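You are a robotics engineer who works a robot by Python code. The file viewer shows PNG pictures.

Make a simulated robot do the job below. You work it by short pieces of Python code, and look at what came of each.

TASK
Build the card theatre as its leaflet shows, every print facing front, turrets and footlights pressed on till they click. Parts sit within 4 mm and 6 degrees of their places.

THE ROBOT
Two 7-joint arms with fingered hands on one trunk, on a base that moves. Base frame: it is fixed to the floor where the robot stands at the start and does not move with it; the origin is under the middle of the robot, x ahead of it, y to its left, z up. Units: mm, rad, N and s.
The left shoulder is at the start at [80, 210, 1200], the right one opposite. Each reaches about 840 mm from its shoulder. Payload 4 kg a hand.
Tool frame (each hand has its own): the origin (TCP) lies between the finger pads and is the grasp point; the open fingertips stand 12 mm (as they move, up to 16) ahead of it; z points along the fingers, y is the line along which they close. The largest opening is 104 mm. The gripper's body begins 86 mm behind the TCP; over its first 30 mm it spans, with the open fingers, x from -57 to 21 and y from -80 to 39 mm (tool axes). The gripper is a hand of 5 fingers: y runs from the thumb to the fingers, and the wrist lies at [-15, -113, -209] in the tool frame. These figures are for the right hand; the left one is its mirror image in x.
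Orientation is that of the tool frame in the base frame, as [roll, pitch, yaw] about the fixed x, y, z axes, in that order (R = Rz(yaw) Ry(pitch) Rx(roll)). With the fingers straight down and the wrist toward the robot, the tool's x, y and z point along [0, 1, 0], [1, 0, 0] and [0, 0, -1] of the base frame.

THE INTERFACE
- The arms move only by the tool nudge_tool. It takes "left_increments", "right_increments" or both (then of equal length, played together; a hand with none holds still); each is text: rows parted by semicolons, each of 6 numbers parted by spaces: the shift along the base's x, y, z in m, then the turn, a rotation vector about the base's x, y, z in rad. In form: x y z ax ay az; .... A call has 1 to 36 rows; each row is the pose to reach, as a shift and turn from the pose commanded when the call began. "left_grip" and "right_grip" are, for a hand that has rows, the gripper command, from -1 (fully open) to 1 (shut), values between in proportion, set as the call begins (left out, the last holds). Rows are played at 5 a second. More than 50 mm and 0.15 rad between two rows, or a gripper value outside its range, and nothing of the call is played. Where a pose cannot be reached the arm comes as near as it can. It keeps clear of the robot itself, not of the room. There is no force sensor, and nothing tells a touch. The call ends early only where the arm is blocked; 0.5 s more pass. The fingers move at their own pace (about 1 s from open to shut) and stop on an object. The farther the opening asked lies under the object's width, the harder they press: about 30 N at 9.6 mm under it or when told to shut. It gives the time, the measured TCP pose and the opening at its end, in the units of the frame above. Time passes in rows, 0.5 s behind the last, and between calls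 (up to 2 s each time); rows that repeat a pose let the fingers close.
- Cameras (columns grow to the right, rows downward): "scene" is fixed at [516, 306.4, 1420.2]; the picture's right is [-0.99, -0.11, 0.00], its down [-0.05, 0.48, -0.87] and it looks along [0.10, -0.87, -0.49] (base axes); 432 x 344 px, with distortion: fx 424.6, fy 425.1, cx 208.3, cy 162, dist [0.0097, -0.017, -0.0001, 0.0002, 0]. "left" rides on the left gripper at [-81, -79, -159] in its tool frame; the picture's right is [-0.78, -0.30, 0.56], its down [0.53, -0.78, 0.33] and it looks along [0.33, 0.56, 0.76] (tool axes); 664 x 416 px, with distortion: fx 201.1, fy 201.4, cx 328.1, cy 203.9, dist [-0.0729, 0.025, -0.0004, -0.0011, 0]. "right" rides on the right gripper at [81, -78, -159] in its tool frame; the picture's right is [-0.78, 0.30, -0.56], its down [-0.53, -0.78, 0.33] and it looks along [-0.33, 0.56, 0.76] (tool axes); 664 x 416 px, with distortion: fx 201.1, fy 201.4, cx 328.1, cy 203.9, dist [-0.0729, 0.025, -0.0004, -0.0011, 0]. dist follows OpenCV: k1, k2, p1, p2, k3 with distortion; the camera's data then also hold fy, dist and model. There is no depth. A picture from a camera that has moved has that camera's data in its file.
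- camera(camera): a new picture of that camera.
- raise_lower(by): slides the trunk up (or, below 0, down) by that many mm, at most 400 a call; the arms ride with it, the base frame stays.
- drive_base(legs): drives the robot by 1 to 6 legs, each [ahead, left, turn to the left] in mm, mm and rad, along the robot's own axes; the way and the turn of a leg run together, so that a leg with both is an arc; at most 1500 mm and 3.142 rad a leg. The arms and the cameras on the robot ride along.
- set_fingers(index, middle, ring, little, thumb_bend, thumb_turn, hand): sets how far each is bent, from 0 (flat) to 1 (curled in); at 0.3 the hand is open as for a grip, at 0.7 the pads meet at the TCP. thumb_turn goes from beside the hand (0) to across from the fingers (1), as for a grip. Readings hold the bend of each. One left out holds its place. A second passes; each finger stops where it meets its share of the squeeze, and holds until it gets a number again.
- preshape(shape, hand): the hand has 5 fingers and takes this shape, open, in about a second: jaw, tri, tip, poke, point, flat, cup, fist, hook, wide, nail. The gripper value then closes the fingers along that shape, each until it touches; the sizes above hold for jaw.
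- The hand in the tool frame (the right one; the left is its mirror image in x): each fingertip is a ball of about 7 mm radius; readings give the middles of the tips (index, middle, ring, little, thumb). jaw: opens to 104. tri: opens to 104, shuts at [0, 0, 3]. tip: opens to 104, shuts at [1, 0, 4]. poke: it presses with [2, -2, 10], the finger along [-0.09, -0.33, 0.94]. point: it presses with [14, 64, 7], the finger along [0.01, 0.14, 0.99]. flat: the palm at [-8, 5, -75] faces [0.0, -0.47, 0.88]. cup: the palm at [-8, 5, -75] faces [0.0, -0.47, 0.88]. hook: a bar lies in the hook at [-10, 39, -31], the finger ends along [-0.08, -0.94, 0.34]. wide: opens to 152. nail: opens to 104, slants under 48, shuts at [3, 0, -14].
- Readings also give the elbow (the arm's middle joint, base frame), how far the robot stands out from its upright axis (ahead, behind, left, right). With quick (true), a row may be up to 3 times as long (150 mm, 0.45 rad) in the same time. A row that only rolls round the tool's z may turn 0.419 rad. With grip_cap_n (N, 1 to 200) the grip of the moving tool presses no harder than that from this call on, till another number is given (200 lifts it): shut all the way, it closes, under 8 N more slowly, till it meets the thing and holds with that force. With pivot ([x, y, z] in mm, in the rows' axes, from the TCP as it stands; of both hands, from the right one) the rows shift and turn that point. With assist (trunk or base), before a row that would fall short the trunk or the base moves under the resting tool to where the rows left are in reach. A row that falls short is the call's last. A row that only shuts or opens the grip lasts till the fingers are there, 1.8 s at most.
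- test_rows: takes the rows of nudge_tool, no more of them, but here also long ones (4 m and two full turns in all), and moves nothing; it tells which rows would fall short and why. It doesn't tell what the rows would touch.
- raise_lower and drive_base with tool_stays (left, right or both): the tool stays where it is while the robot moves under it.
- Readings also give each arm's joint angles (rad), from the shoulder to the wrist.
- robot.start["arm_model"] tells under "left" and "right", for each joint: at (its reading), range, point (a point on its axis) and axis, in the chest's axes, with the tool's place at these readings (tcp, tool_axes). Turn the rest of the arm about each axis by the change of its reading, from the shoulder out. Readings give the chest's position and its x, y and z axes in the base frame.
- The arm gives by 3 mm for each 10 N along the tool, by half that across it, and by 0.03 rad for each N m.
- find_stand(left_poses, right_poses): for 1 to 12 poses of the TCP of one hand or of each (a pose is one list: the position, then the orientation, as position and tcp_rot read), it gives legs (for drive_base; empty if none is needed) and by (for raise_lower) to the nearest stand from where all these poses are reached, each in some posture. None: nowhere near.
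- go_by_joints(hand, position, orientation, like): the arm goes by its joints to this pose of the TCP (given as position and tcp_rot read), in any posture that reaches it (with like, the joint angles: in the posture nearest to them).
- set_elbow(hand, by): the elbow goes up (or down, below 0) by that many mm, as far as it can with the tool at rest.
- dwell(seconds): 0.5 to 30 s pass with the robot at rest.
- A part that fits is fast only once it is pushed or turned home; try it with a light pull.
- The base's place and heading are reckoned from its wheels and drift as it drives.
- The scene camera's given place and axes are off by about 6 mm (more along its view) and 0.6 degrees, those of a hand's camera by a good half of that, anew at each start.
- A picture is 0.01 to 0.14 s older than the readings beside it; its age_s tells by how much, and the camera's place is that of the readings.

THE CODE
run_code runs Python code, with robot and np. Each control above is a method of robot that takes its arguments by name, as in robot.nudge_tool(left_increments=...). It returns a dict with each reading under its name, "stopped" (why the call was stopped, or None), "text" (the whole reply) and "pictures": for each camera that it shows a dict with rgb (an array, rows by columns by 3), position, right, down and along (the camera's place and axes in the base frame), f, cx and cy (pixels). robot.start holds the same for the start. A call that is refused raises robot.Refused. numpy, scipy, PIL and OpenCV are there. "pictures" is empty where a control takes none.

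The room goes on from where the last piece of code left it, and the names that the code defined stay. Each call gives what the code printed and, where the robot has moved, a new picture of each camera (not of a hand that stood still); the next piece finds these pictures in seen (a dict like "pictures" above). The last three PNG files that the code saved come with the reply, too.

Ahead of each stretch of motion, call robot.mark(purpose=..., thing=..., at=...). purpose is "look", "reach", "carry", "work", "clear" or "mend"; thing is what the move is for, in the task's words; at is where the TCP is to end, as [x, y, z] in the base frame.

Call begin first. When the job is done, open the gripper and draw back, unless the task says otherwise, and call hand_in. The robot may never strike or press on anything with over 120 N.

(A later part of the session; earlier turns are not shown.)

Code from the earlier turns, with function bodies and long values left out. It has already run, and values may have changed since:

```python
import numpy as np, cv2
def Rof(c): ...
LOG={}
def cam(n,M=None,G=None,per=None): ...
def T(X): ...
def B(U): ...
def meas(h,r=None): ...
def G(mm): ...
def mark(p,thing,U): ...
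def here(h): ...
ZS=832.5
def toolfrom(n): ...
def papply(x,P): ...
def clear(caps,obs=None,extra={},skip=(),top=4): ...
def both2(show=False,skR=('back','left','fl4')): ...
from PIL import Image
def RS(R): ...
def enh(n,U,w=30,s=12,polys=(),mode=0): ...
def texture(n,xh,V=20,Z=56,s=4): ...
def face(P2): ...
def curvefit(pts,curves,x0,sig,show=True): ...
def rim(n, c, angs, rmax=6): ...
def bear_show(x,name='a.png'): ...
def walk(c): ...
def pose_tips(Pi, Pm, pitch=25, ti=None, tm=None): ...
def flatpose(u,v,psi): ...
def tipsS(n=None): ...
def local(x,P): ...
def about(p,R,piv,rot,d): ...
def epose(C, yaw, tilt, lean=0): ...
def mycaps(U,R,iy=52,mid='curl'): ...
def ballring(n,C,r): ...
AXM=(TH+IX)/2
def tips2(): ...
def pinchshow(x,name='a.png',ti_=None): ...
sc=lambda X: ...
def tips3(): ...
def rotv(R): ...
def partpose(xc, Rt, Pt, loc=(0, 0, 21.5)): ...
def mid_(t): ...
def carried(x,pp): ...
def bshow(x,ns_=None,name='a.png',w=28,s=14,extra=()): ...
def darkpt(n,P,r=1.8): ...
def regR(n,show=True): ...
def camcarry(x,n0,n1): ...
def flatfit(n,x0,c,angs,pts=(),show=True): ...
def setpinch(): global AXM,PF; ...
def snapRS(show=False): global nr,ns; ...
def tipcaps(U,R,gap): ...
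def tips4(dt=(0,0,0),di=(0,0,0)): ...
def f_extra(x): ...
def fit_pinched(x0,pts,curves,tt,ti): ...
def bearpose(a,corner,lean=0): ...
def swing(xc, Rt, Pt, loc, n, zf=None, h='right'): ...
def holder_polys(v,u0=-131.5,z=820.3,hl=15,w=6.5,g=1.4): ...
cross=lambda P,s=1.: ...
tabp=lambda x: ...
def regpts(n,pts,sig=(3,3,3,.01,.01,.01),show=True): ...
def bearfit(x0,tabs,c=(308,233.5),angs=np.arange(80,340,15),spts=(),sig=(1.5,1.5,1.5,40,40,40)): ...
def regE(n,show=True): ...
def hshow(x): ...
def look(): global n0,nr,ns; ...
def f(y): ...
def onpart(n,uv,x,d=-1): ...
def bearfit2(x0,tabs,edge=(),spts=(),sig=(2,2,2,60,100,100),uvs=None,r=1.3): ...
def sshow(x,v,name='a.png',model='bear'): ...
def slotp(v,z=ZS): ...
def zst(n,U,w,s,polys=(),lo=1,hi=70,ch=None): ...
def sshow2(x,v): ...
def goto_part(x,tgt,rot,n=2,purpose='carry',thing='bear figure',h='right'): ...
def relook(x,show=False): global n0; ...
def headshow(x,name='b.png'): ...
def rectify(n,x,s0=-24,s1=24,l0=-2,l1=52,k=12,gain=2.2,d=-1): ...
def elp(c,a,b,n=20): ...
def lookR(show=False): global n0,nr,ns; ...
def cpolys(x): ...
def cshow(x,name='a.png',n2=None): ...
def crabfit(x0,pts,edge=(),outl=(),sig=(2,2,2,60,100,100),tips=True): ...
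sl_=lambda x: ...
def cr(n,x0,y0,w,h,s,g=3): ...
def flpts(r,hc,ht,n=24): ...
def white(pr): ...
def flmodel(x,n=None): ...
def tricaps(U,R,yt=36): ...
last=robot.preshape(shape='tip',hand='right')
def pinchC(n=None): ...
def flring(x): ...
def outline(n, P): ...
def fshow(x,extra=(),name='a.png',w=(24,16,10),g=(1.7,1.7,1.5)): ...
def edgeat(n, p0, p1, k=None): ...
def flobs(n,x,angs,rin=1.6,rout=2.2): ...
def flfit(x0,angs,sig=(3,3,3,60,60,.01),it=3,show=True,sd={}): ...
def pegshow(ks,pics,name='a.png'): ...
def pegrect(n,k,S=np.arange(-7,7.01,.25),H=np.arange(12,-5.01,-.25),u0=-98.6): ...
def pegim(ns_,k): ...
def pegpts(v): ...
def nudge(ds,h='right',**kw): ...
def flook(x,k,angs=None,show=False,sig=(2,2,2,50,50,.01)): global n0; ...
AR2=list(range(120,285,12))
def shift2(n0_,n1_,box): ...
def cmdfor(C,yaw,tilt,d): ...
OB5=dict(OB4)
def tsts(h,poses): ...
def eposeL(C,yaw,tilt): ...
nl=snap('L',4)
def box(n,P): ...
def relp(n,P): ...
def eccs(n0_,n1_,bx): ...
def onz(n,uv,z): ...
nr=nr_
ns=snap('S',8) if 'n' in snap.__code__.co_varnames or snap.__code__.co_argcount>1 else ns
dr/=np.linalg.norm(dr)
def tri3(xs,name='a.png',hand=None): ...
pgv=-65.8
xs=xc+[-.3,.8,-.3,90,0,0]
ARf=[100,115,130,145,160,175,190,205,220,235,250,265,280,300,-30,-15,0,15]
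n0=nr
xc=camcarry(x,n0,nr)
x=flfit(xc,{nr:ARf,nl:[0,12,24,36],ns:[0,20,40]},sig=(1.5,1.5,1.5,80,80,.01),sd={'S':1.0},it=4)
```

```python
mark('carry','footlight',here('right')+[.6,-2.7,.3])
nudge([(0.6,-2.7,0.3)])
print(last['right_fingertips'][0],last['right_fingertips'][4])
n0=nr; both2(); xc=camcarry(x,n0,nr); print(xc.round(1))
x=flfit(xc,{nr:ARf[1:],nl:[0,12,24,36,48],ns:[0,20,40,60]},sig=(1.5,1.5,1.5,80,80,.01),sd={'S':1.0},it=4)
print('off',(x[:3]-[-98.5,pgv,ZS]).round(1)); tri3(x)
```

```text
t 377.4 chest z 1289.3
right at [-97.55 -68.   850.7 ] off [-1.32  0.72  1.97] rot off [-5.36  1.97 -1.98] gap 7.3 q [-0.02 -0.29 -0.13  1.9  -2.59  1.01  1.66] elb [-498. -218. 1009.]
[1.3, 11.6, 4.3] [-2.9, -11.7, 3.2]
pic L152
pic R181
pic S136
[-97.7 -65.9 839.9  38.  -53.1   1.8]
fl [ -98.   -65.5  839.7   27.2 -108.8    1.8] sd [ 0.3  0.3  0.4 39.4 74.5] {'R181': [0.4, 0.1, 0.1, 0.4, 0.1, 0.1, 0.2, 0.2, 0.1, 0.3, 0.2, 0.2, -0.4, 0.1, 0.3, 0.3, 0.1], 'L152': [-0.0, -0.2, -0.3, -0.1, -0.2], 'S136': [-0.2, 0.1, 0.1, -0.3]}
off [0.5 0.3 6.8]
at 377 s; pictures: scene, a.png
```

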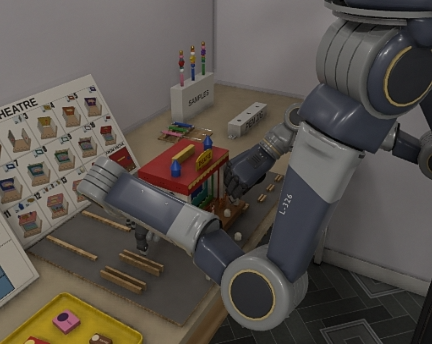

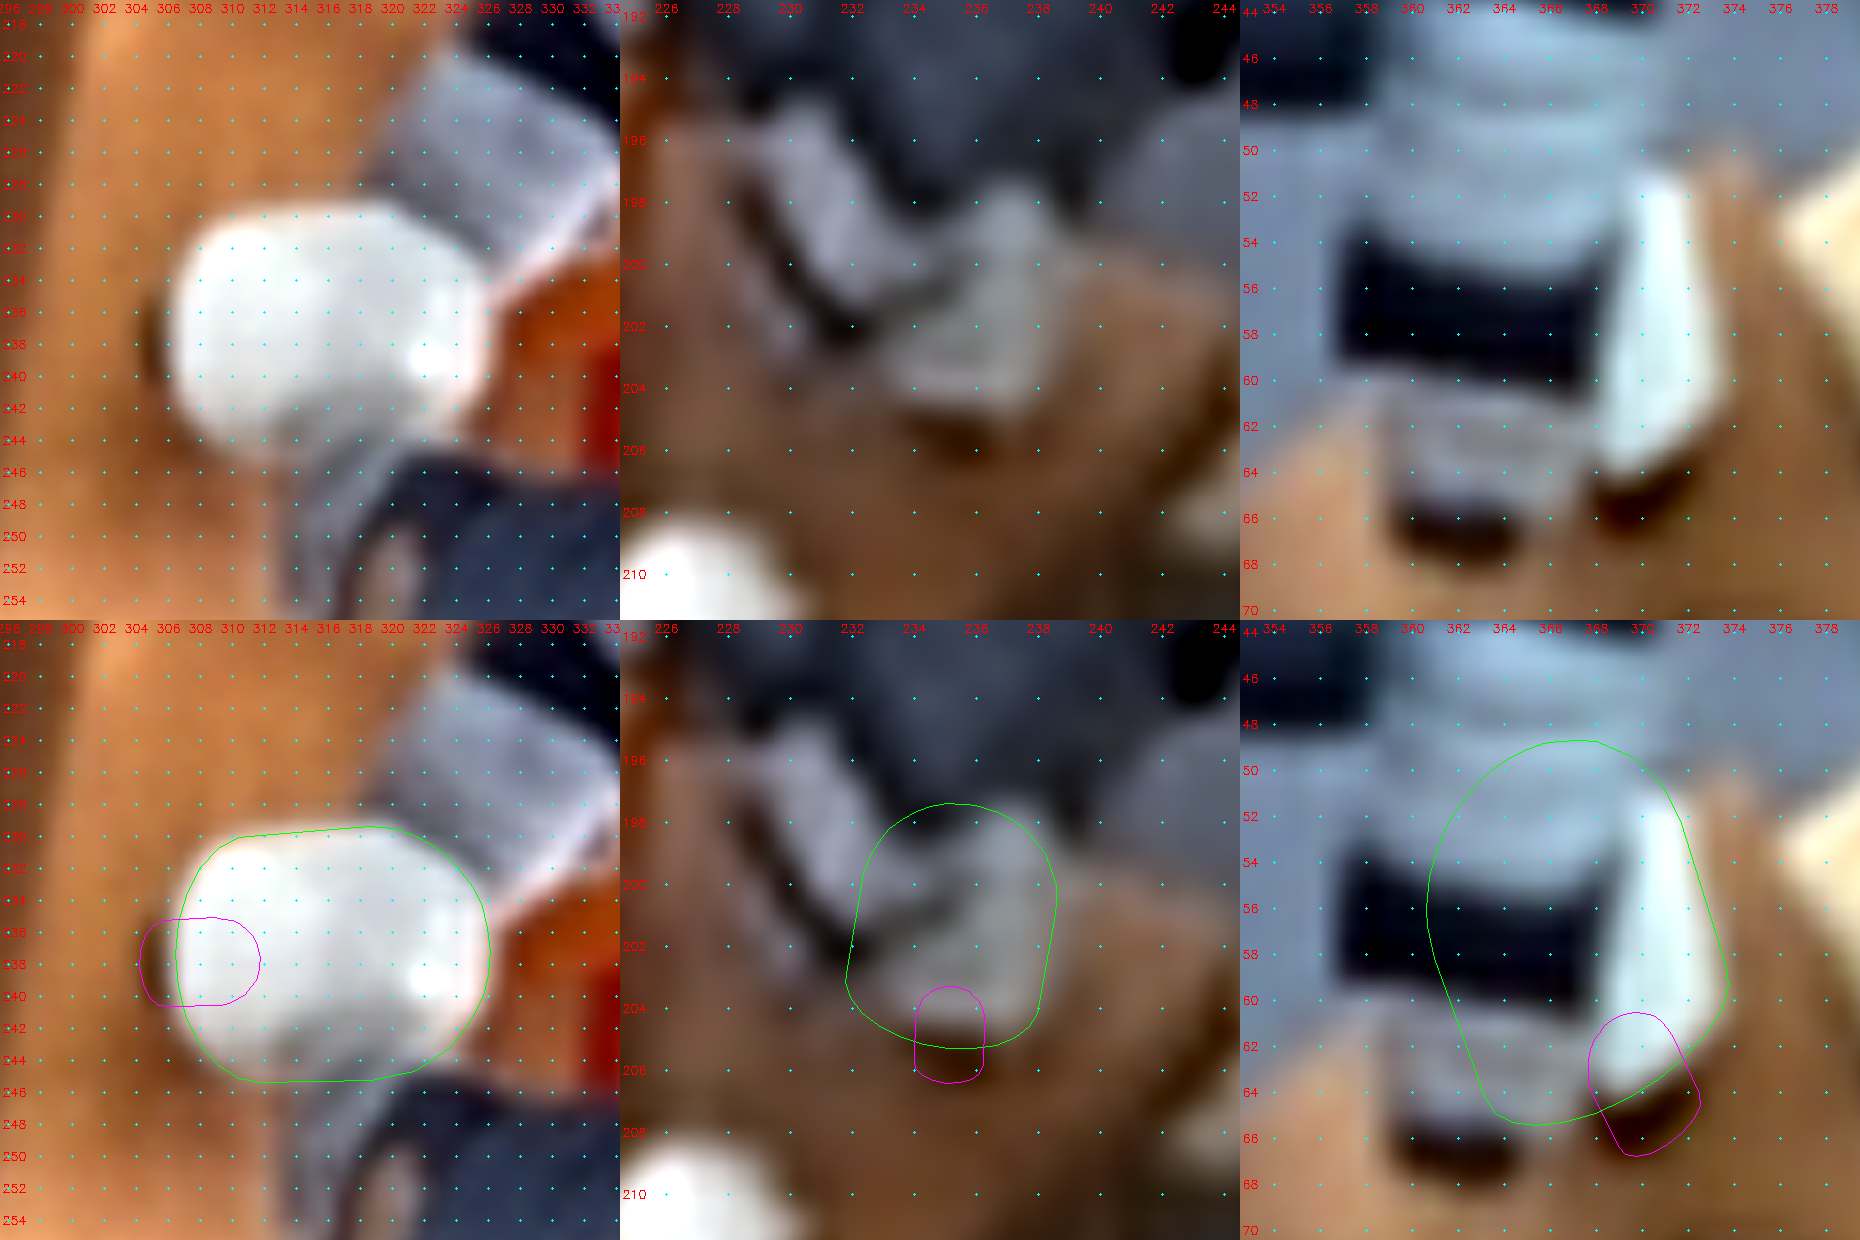

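```python
mark('carry','footlight',here('right')+[0,-.2,-5.6])
nudge([(-0.2,-0.2,-2.8),(0,-0.2,-5.6)])
print(last['right_fingertips'][0],last['right_fingertips'][4])
n0=nr; both2(); xc=camcarry(x,n0,nr); print(xc.round(1))
x=flfit(xc,{nr:ARf[1:],nl:[0,12,24,36,48],ns:[0,20,40,60]},sig=(1.5,1.5,1.5,80,80,.01),sd={'S':1.0},it=4)
print('off',(x[:3]-[-98.5,pgv,ZS]).round(1)); tri3(x)
```

```text
t 378.3 chest z 1289.3
right at [-98.1  -66.28 846.7 ] off [-1.88  2.65  3.57] rot off [-4.69 -2.36 -3.14] gap 8.2 q [-0.03 -0.29 -0.13  1.88 -2.58  0.99  1.65] elb [-501. -216. 1009.]
[1.3, 11.6, 4.3] [-4.3, -11.3, 2.0]
pic L153
pic R182
pic S137
[ -98.2  -65.6  835.4   27.7 -111.9   -0.3]
fl [-97.5 -65.7 836.8  -0.4 -95.4  -0.3] sd [ 0.3  0.3  0.3 40.7 60.5] {'R182': [0.1, 0.3, 0.2, 0.2, 0.1, -0.1, 0.0, 0.2, 0.1, 0.2, 0.2, 0.0, -0.2, 0.1, 0.3, 0.4, 0.2], 'L153': [-0.0, -0.1, -0.1, 0.1, 0.1], 'S137': [0.4, 0.6, 0.4, -0.1]}
off [1.  0.1 4. ]
at 378 s; pictures: scene, right, a.png
```

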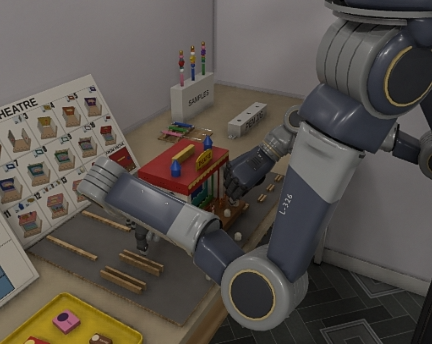

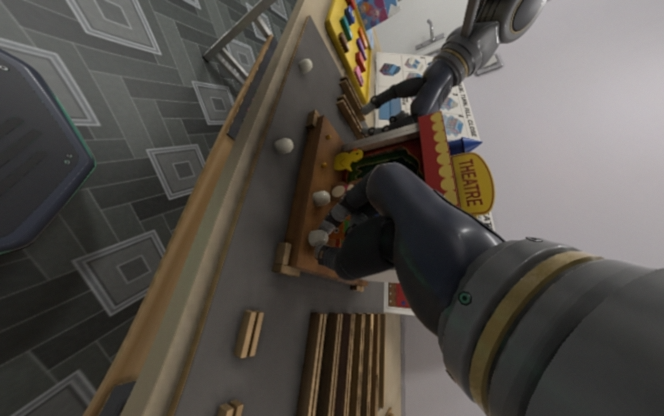

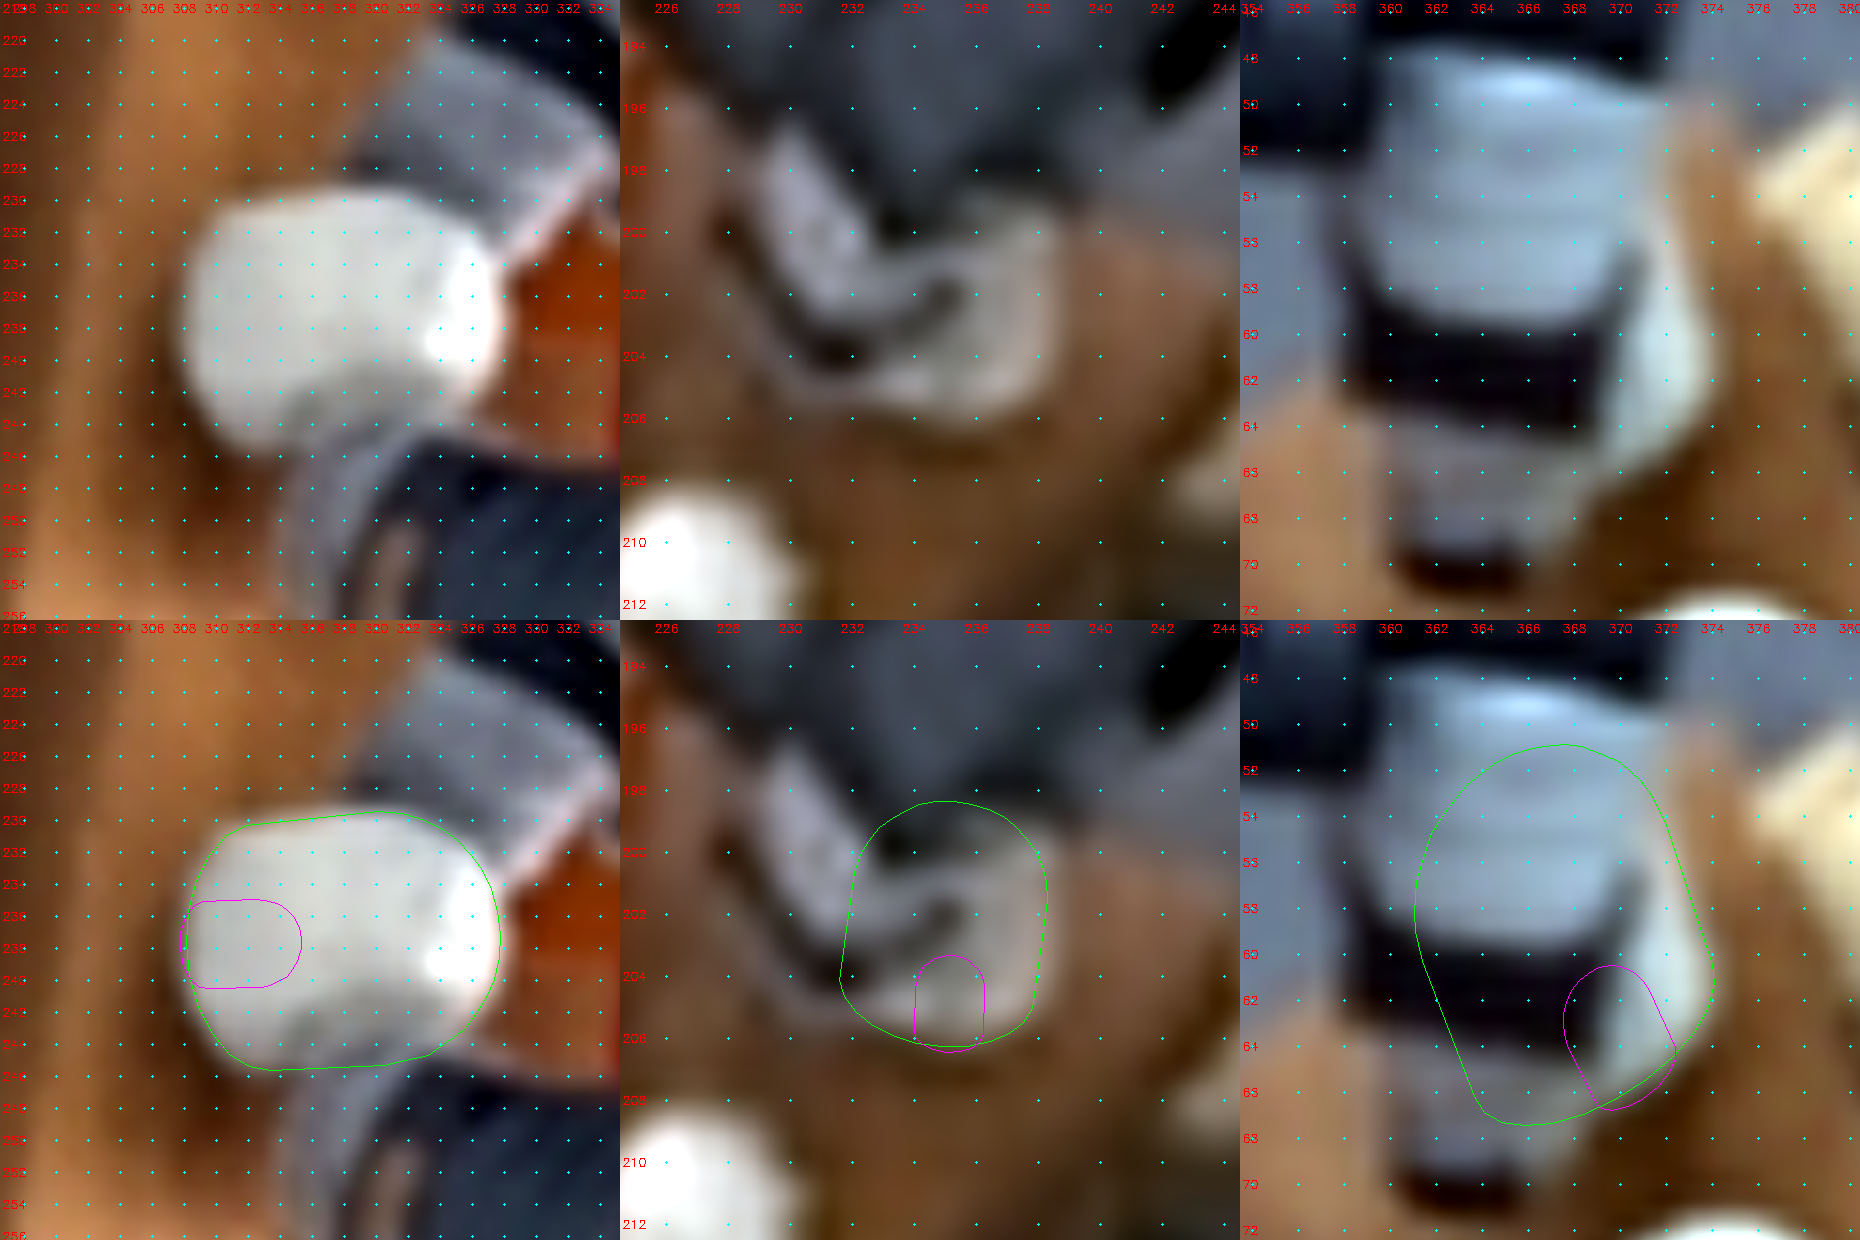

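```python
PCc=Rof(cam('R168'))@(B(pinchC('R168'))-cam('R168')['position'])
def pcam(n=None):
    c=cam(n or nr); return T(c['position']+Rof(c).T@PCc)
for n_ in['R162','R163','R164','R165','R166','R167','R168','R169','R170','R177','R181','R182']:
    st=LOG[n_]['state']; print(n_,st['clock'],pcam(n_).round(1),T(meas('right',st)[0]).round(1),st['right_fingertips'][0],st['right_fingertips'][4])
print(here('right'))
Image.fromarray(np.hstack([cr(n_,295,210,55,55,7,2.2) for n_ in('R163','R164','R165','R166','R167')])).save('a.png')
```

```text
R162 350.9 [-136.6  -83.2  822.7] [-138.6  -83.4  823. ] [1.3, 8.6, 3.5] [-2.0, -13.1, 1.6]
R163 353.2 [-96.3 -19.3 851.8] [-100.   -20.   853.7] [1.7, 10.6, 3.6] [1.8, -13.3, 2.6]
R164 353.8 [-95.5 -20.4 853. ] [-98.4 -21.3 854.3] [2.3, 5.0, 2.4] [0.4, -8.4, 0.5]
R165 355.1 [-97.6 -20.5 850. ] [-100.4  -21.7  852. ] [1.8, 5.2, 2.2] [-0.8, -8.9, 1.8]
R166 355.9 [-96.8 -19.6 848.2] [-101.   -20.6  849.5] [1.8, 5.2, 2.2] [-1.0, -8.4, 2.5]
R167 356.5 [-96.8 -19.7 847.1] [-100.8  -22.1  848.6] [2.5, 5.1, 4.7] [-1.0, -8.4, 2.5]
R168 357.6 [-98.8 -21.7 842.1] [-100.8  -22.8  843.8] [-0.3, 20.3, 4.5] [0.3, -20.8, 3.2]
R169 361.7 [-98.4 -21.6 842.1] [-100.6  -22.9  843.7] [1.6, 12.8, 3.9] [0.3, -12.9, 3.4]
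R170 362.6 [-97.8 -22.  842.9] [-100.4  -24.3  844.3] [1.6, 12.8, 3.9] [1.7, -11.2, 1.6]
R177 375.4 [-97.7 -66.2 852.2] [-101.3  -68.9  854.7] [2.3, 11.1, 3.6] [-7.5, -11.0, 2.3]
R181 377.4 [-94.8 -65.7 849.8] [-97.5 -68.  850.7] [1.3, 11.6, 4.3] [-2.9, -11.7, 3.2]
R182 378.3 [-95.  -65.8 845.6] [-98.1 -66.3 846.7] [1.3, 11.6, 4.3] [-4.3, -11.3, 2.0]
[-96.23 -68.92 843.13]
at 378 s; pictures: a.png
```

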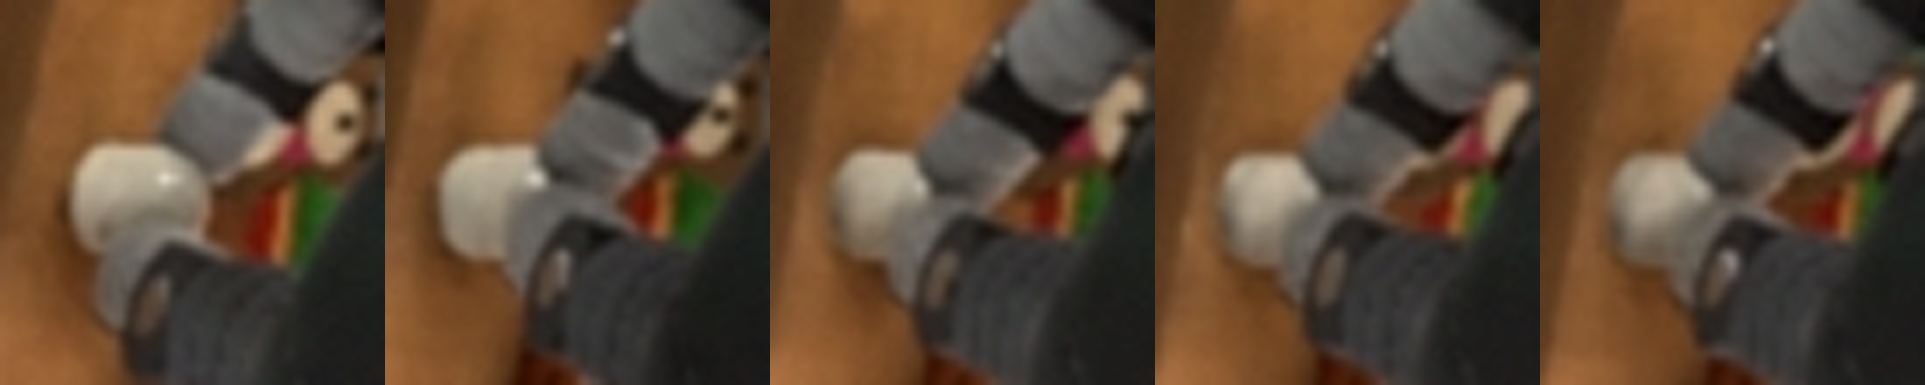

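```python
mark('work','footlight',here('right')+[.6,0,-2.2])
nudge([(0.6,0,-2.2)])
print(last['right_fingertips'][0],last['right_fingertips'][4])
n0=nr; both2(); print(pcam().round(1))
x=flfit(x-[0,0,1,0,0,0],{nr:ARf[1:],nl:[0,12,24,36,48],ns:[0,20,40,60]},sig=(1.5,1.5,1.5,80,80,.01),sd={'S':1.0},it=4)
print('off',(x[:3]-[-98.5,pgv,ZS]).round(1)); tri3(x)
```

```text
t 378.9 chest z 1289.3
right at [-96.94 -66.19 844.9 ] off [-1.31  2.73  3.97] rot off [-6.16 -0.92 -0.99] gap 8.2 q [-0.03 -0.29 -0.13  1.87 -2.58  0.99  1.65] elb [-498. -217. 1005.]
[1.3, 11.6, 4.3] [-6.4, -10.6, 2.2]
pic L154
pic R183
pic S138
[-93.9 -64.3 843.6]
fl [ -97.7  -65.6  837.2  -70.  -116.1   -0.3] sd [ 0.3  0.3  0.3 47.9 58.8] {'R183': [0.3, 0.2, 0.2, 0.1, -0.1, -0.1, 0.1, 0.1, 0.3, 0.2, 0.2, 0.1, -0.1, 0.1, 0.1, -0.0, 0.1], 'L154': [0.0, -0.2, -0.2, -0.1, -0.1], 'S138': [0.3, 0.6, 0.6, 0.1]}
off [0.8 0.2 4.4]
at 379 s; pictures: scene, a.png
```

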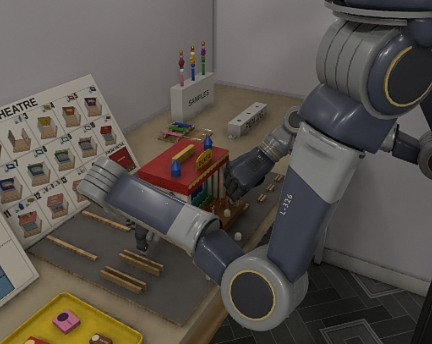

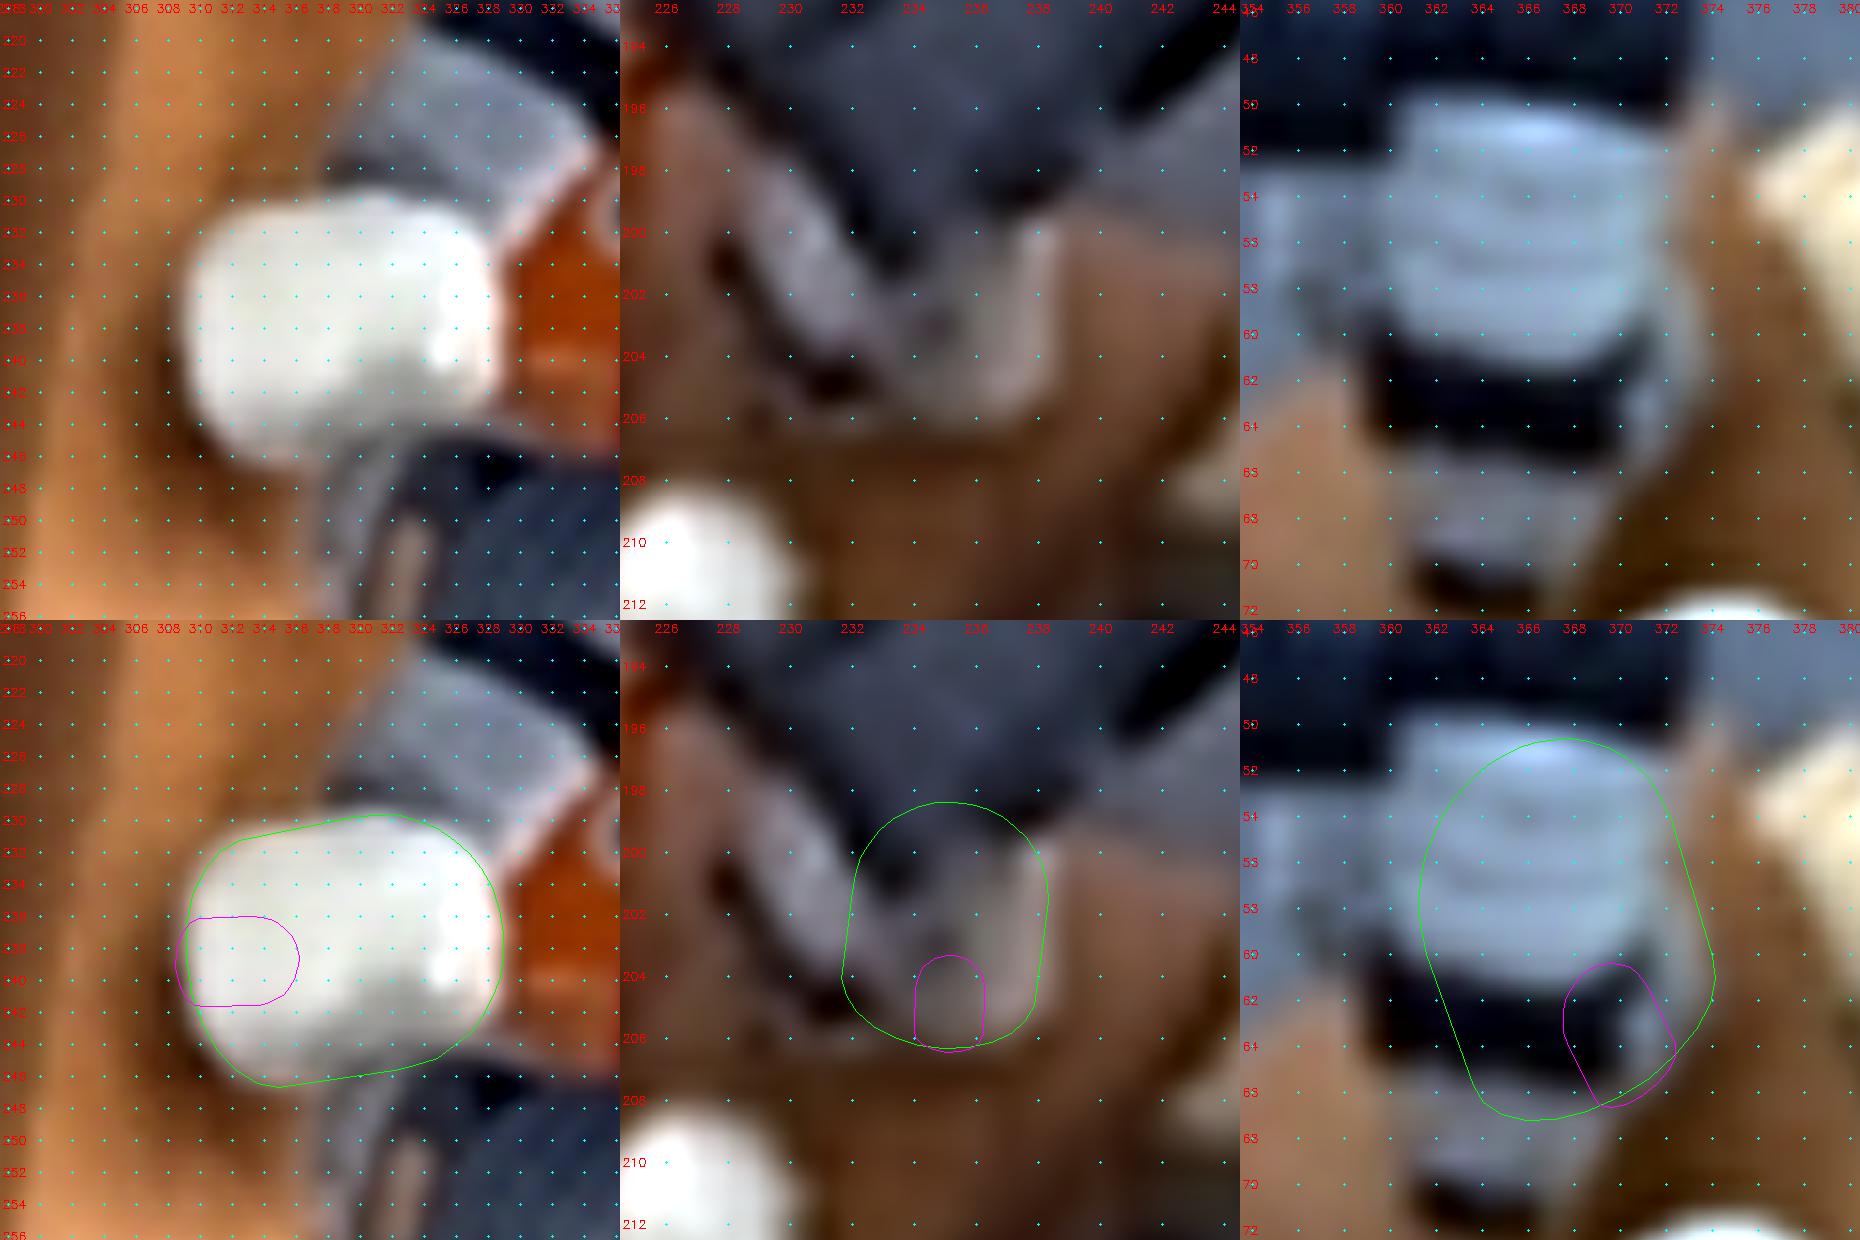

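```python
mark('reach','footlight',here('right')+[-4.2,0,15])
nudge([(0,0,1.5),(-1.5,0,8),(-4.2,0,15)],rg=G(22))
print(last['right_fingertips'][0],last['right_fingertips'][4])
n0=nr; both2(); print(pcam().round(1))
x=flfit(np.r_[x[:3],0,0,0],{nr:[100,120,140,160,180,200,220,240,260,280],nl:[0,12,24,36,48,60,75,90],ns:[0,20,40,60,90,120,150]},sig=(1.5,1.5,1.5,80,80,.01),sd={'S':1.0},it=4)
print('off',(x[:3]-[-98.5,pgv,ZS]).round(1)); tri3(x)
```

```text
t 379.9 chest z 1289.2
right at [-100.87  -68.18  857.5 ] off [-1.04  0.75  1.57] rot off [-7.64  0.53 -3.83] gap 19.2 q [-0.02 -0.29 -0.13  1.92 -2.6   1.02  1.67] elb [-499. -219. 1009.]
[-0.1, 17.0, 3.8] [-3.1, -18.0, 2.7]
pic L155
pic R184
pic S139
[-97.7 -66.5 856.5]
fl [ -97.6  -65.7  836.8   46.8 -118.7    0. ] sd [ 0.4  0.3  0.3 48.9 74. ] {'R184': [0.2, 0.1, 0.2, 0.2, 0.2, -0.0, 0.2, 0.4, 0.3, 0.2], 'L155': [-0.2, -0.3, -0.4, -0.2, -0.1, -0.0, 0.1, -0.2], 'S139': [0.0, 0.2, 0.2, -0.2, -0.5, -0.5, -0.6]}
off [0.9 0.1 4. ]
at 380 s; pictures: scene, right, a.png
```

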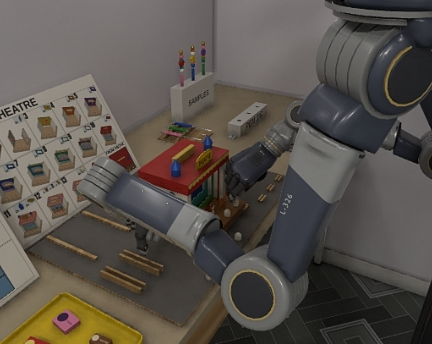

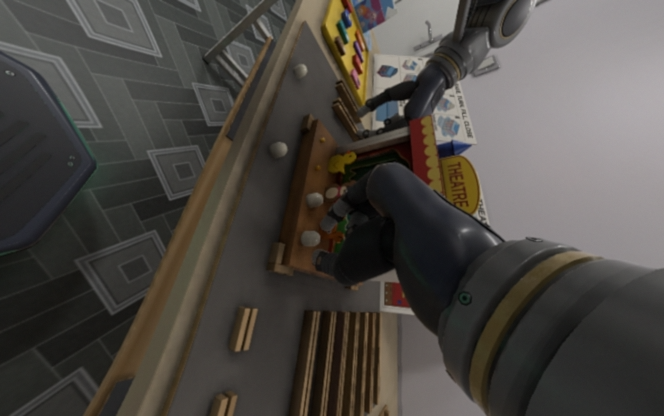

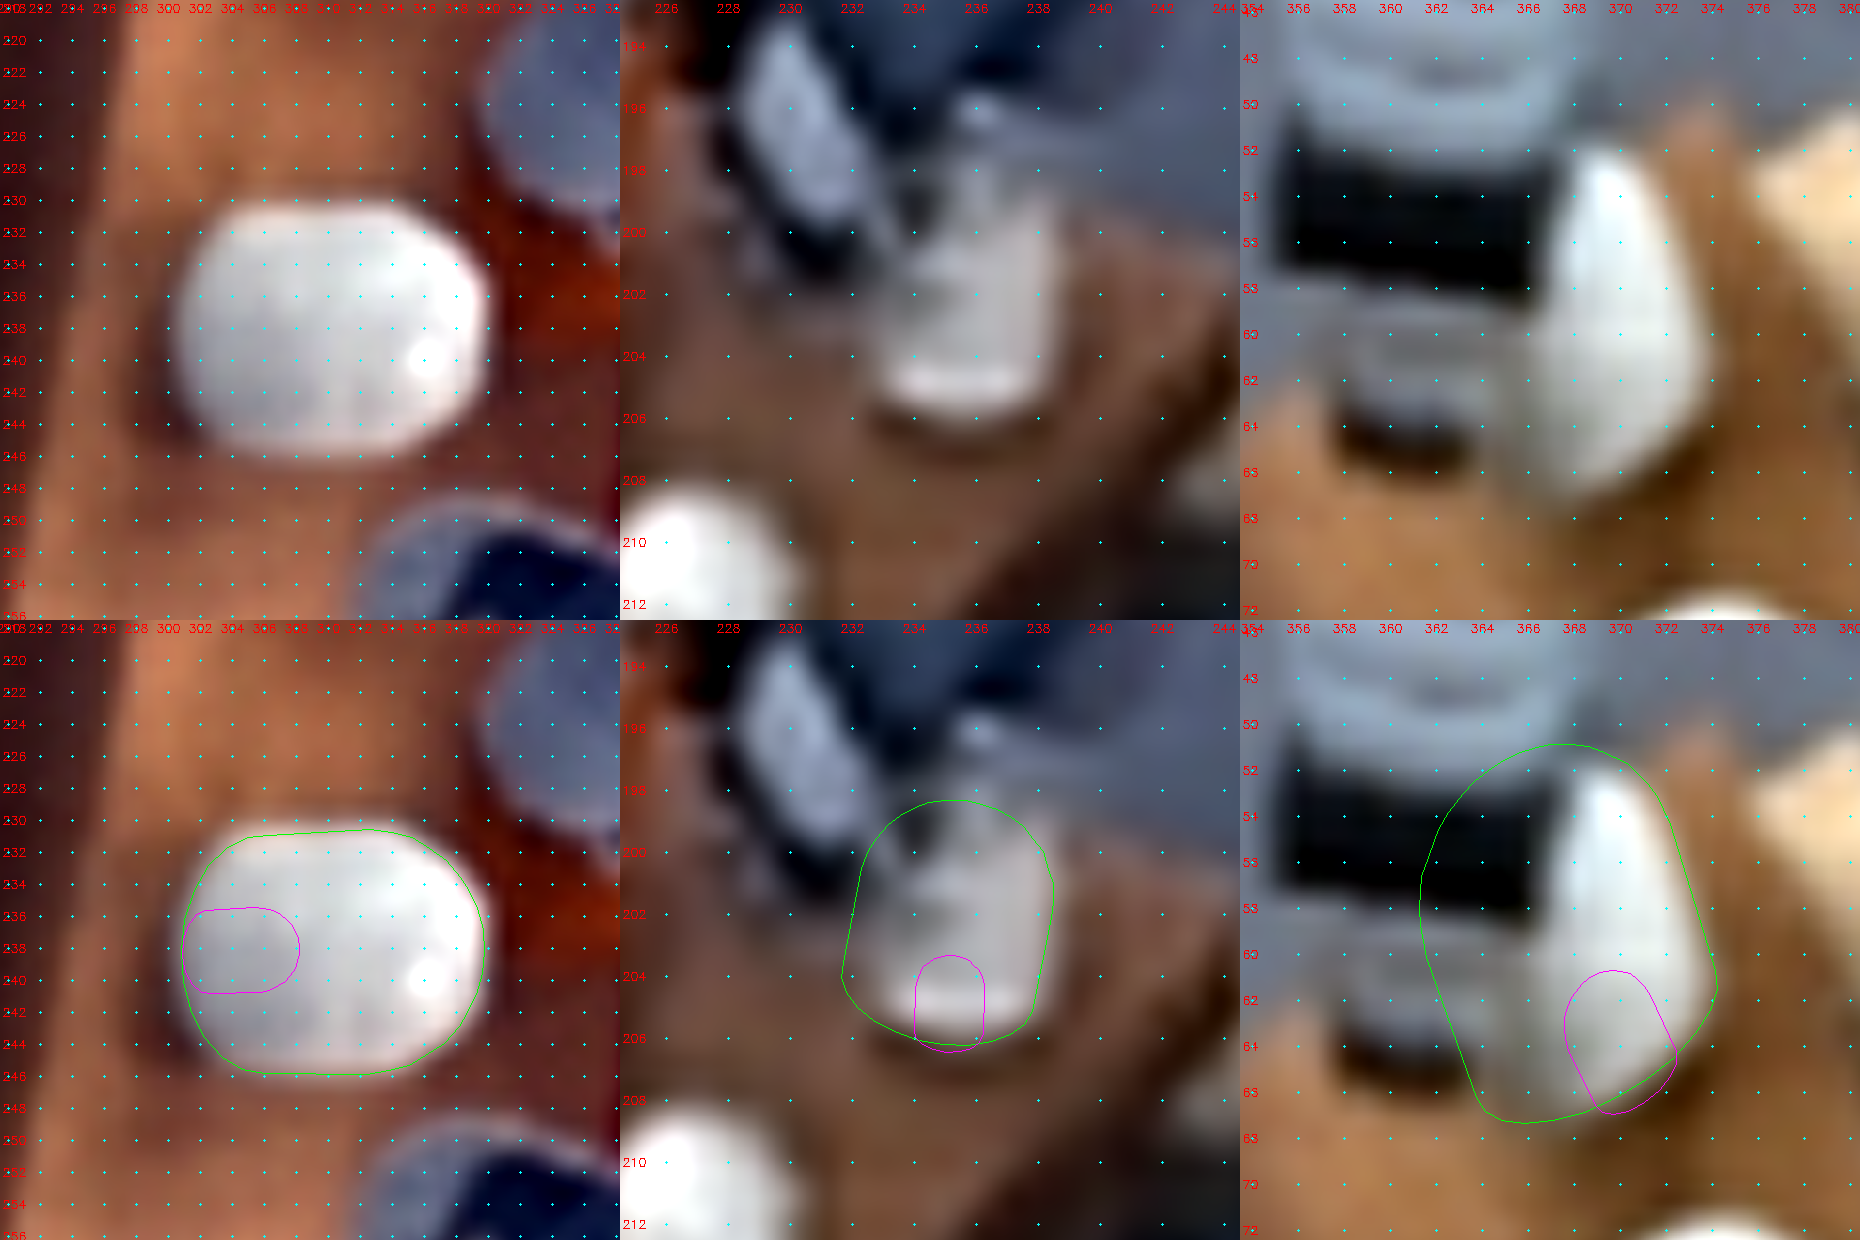

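```python
mark('work','footlight',here('right')+[-.8,0,-9.5])
nudge([(-.4,0,0),(-.8,0,-1),(-.8,0,-5),(-.8,0,-9),(-.8,0,-13),(-.8,0,-16.5)],rg=1,grip_cap_n=20)
print(last['right_fingertips'][0],last['right_fingertips'][4])
n0=nr; both2(); print(pcam().round(1))
x=flfit([-98.5,-65.8,834.5,0,0,0],{nr:AR2,nl:[12,24,36,48],ns:[0,20,40,60,90]},sig=(1.5,1.5,1.5,40,40,.01),sd={'S':1.0},it=4)
print('off',(x[:3]-[-98.5,pgv,ZS]).round(1)); tri3(x)
```

```text
t 382.2 chest z 1289.1
right at [-99.34 -65.96 852.1 ] off [ 1.28  2.97 12.67] rot off [ -2.17 -13.45  -3.57] gap 0.0 q [-0.03 -0.3  -0.13  1.9  -2.58  0.99  1.65] elb [-503. -213. 1010.]
[0.2, 5.6, 3.9] [-2.8, -5.1, 0.7]
pic L156
pic R185
pic S140
[-96.8 -64.4 851. ]
fl [-98.1 -65.8 834.1 -76.6   7.3   0. ] sd [ 0.6  0.3  0.4 43.1 38.3] {'R185': [0.3, 0.4, 0.2, -0.5, -0.4, -0.2, 0.3, 0.5, 0.4, 0.0, 0.1, 0.1, 0.0, 0.0], 'L156': [-0.3, -0.2, -0.0, 0.1], 'S140': [0.4, 0.3, 0.1, -0.0, -0.4]}
off [0.4 0.  1.3]
at 382 s; pictures: scene, right, a.png
```

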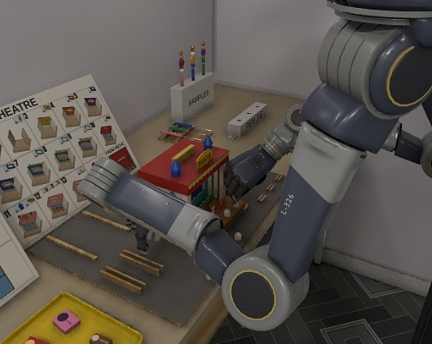

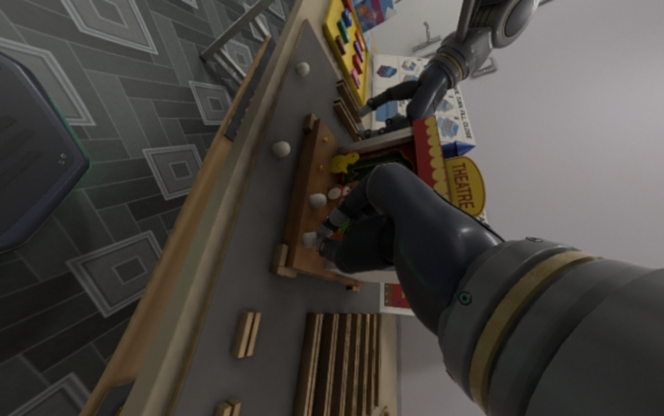

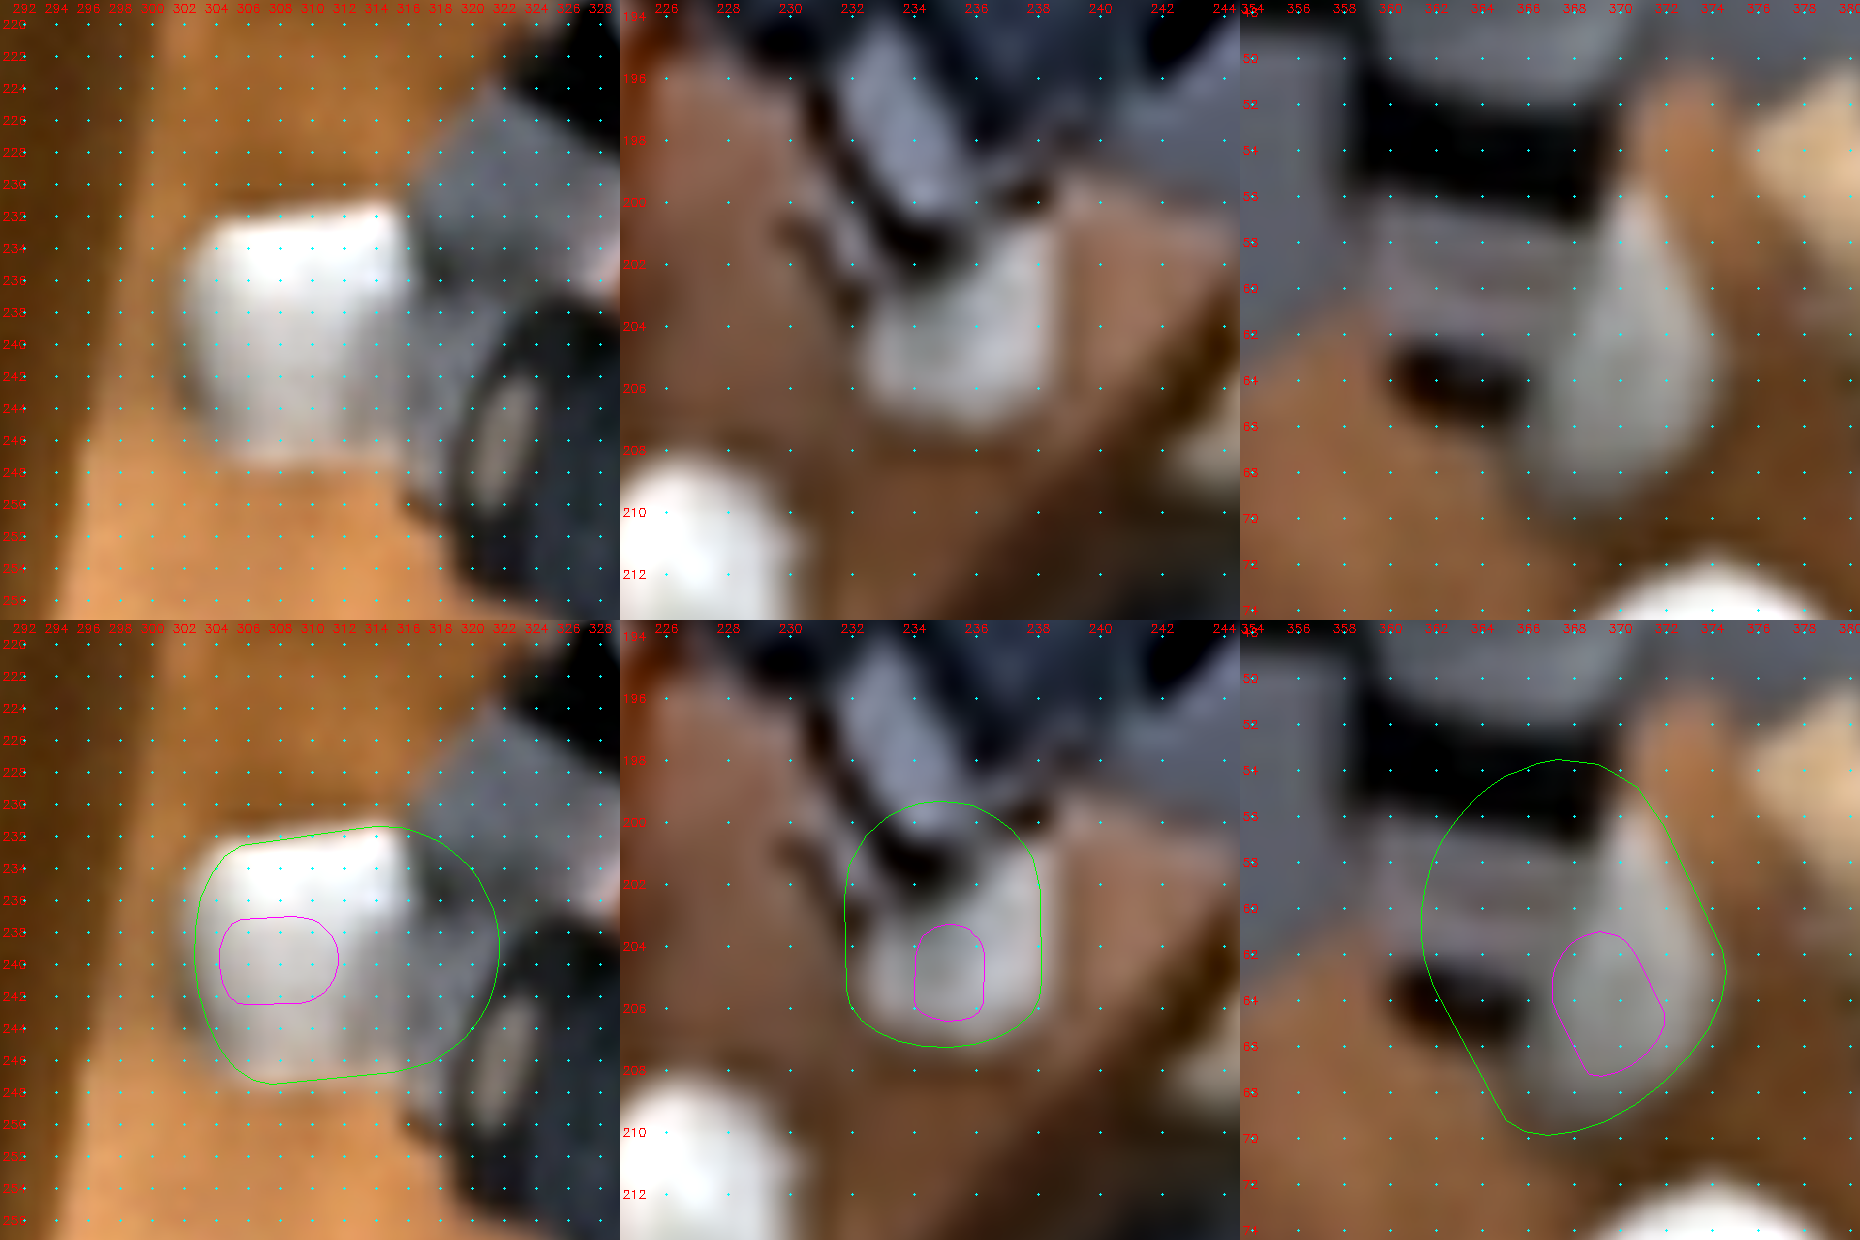

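```python
pT,RT=toolfrom(nr); U=pcam()-RS(RT)@AXM
print(clear(tipcaps(U,RT,0),OB5,skip=('peg4',),top=6))
for n_,nl_ in(('R167','L144'),('R185','L156')):
    v_=-21.9 if n_=='R167' else -65.8
    flfit([-98.5,v_,834,0,0,0],{n_:AR2},sig=(.01,2,2,.01,.01,.01),it=3)
flfit([-98.5,-21.9,834,0,0,0],{nr:np.arange(0,360,20)},sig=(.01,2,2,.01,.01,.01),it=3)
Image.fromarray(np.hstack([cr(nr,270,130,160,160,5,2.2),cr(nl,300,0,130,130,6.155,2)[:800,:800]])).save('a.png')
Image.fromarray(cr(ns,190,130,100,100,9,1.8)).save('b.png')
```

```text
[(9.2, 'roof', 'l2'), (10.1, 'stage', 't1'), (10.8, 'fs3', 'i1'), (11.0, 'crab', 'i1'), (15.6, 'wallR', 'l1'), (20.2, 'prosT', 'l2')]
fl [-98.5 -21.7 833.9  -0.    0.   -0. ] sd [0.  0.1 0.3 0.  0. ] {'R167': [0.4, 0.2, 0.2, -0.6, -0.8, -0.4, 0.2, 0.5, 0.5, 0.2, 0.1, 0.2, -0.0, -1.1]}
fl [-98.5 -65.6 834.2  -0.   -0.   -0. ] sd [0.  0.2 0.3 0.  0. ] {'R185': [0.6, 0.3, 0.4, -0.6, -0.7, -0.4, 0.2, 0.4, 0.3, -0.2, -0.1, 0.1, 0.2, 0.3]}
fl [-98.5 -21.8 833.7   0.    0.    0. ] sd [0.  0.1 0.2 0.  0. ] {'R185': [-0.2, 0.0, -0.0, 0.3, 0.2, 0.2, -0.2, -0.2, -0.7, -0.3, 0.3, 0.0, 0.1, 0.1, 0.1, -0.2, 0.0, -0.3]}
at 382 s; pictures: a.png, b.png
```

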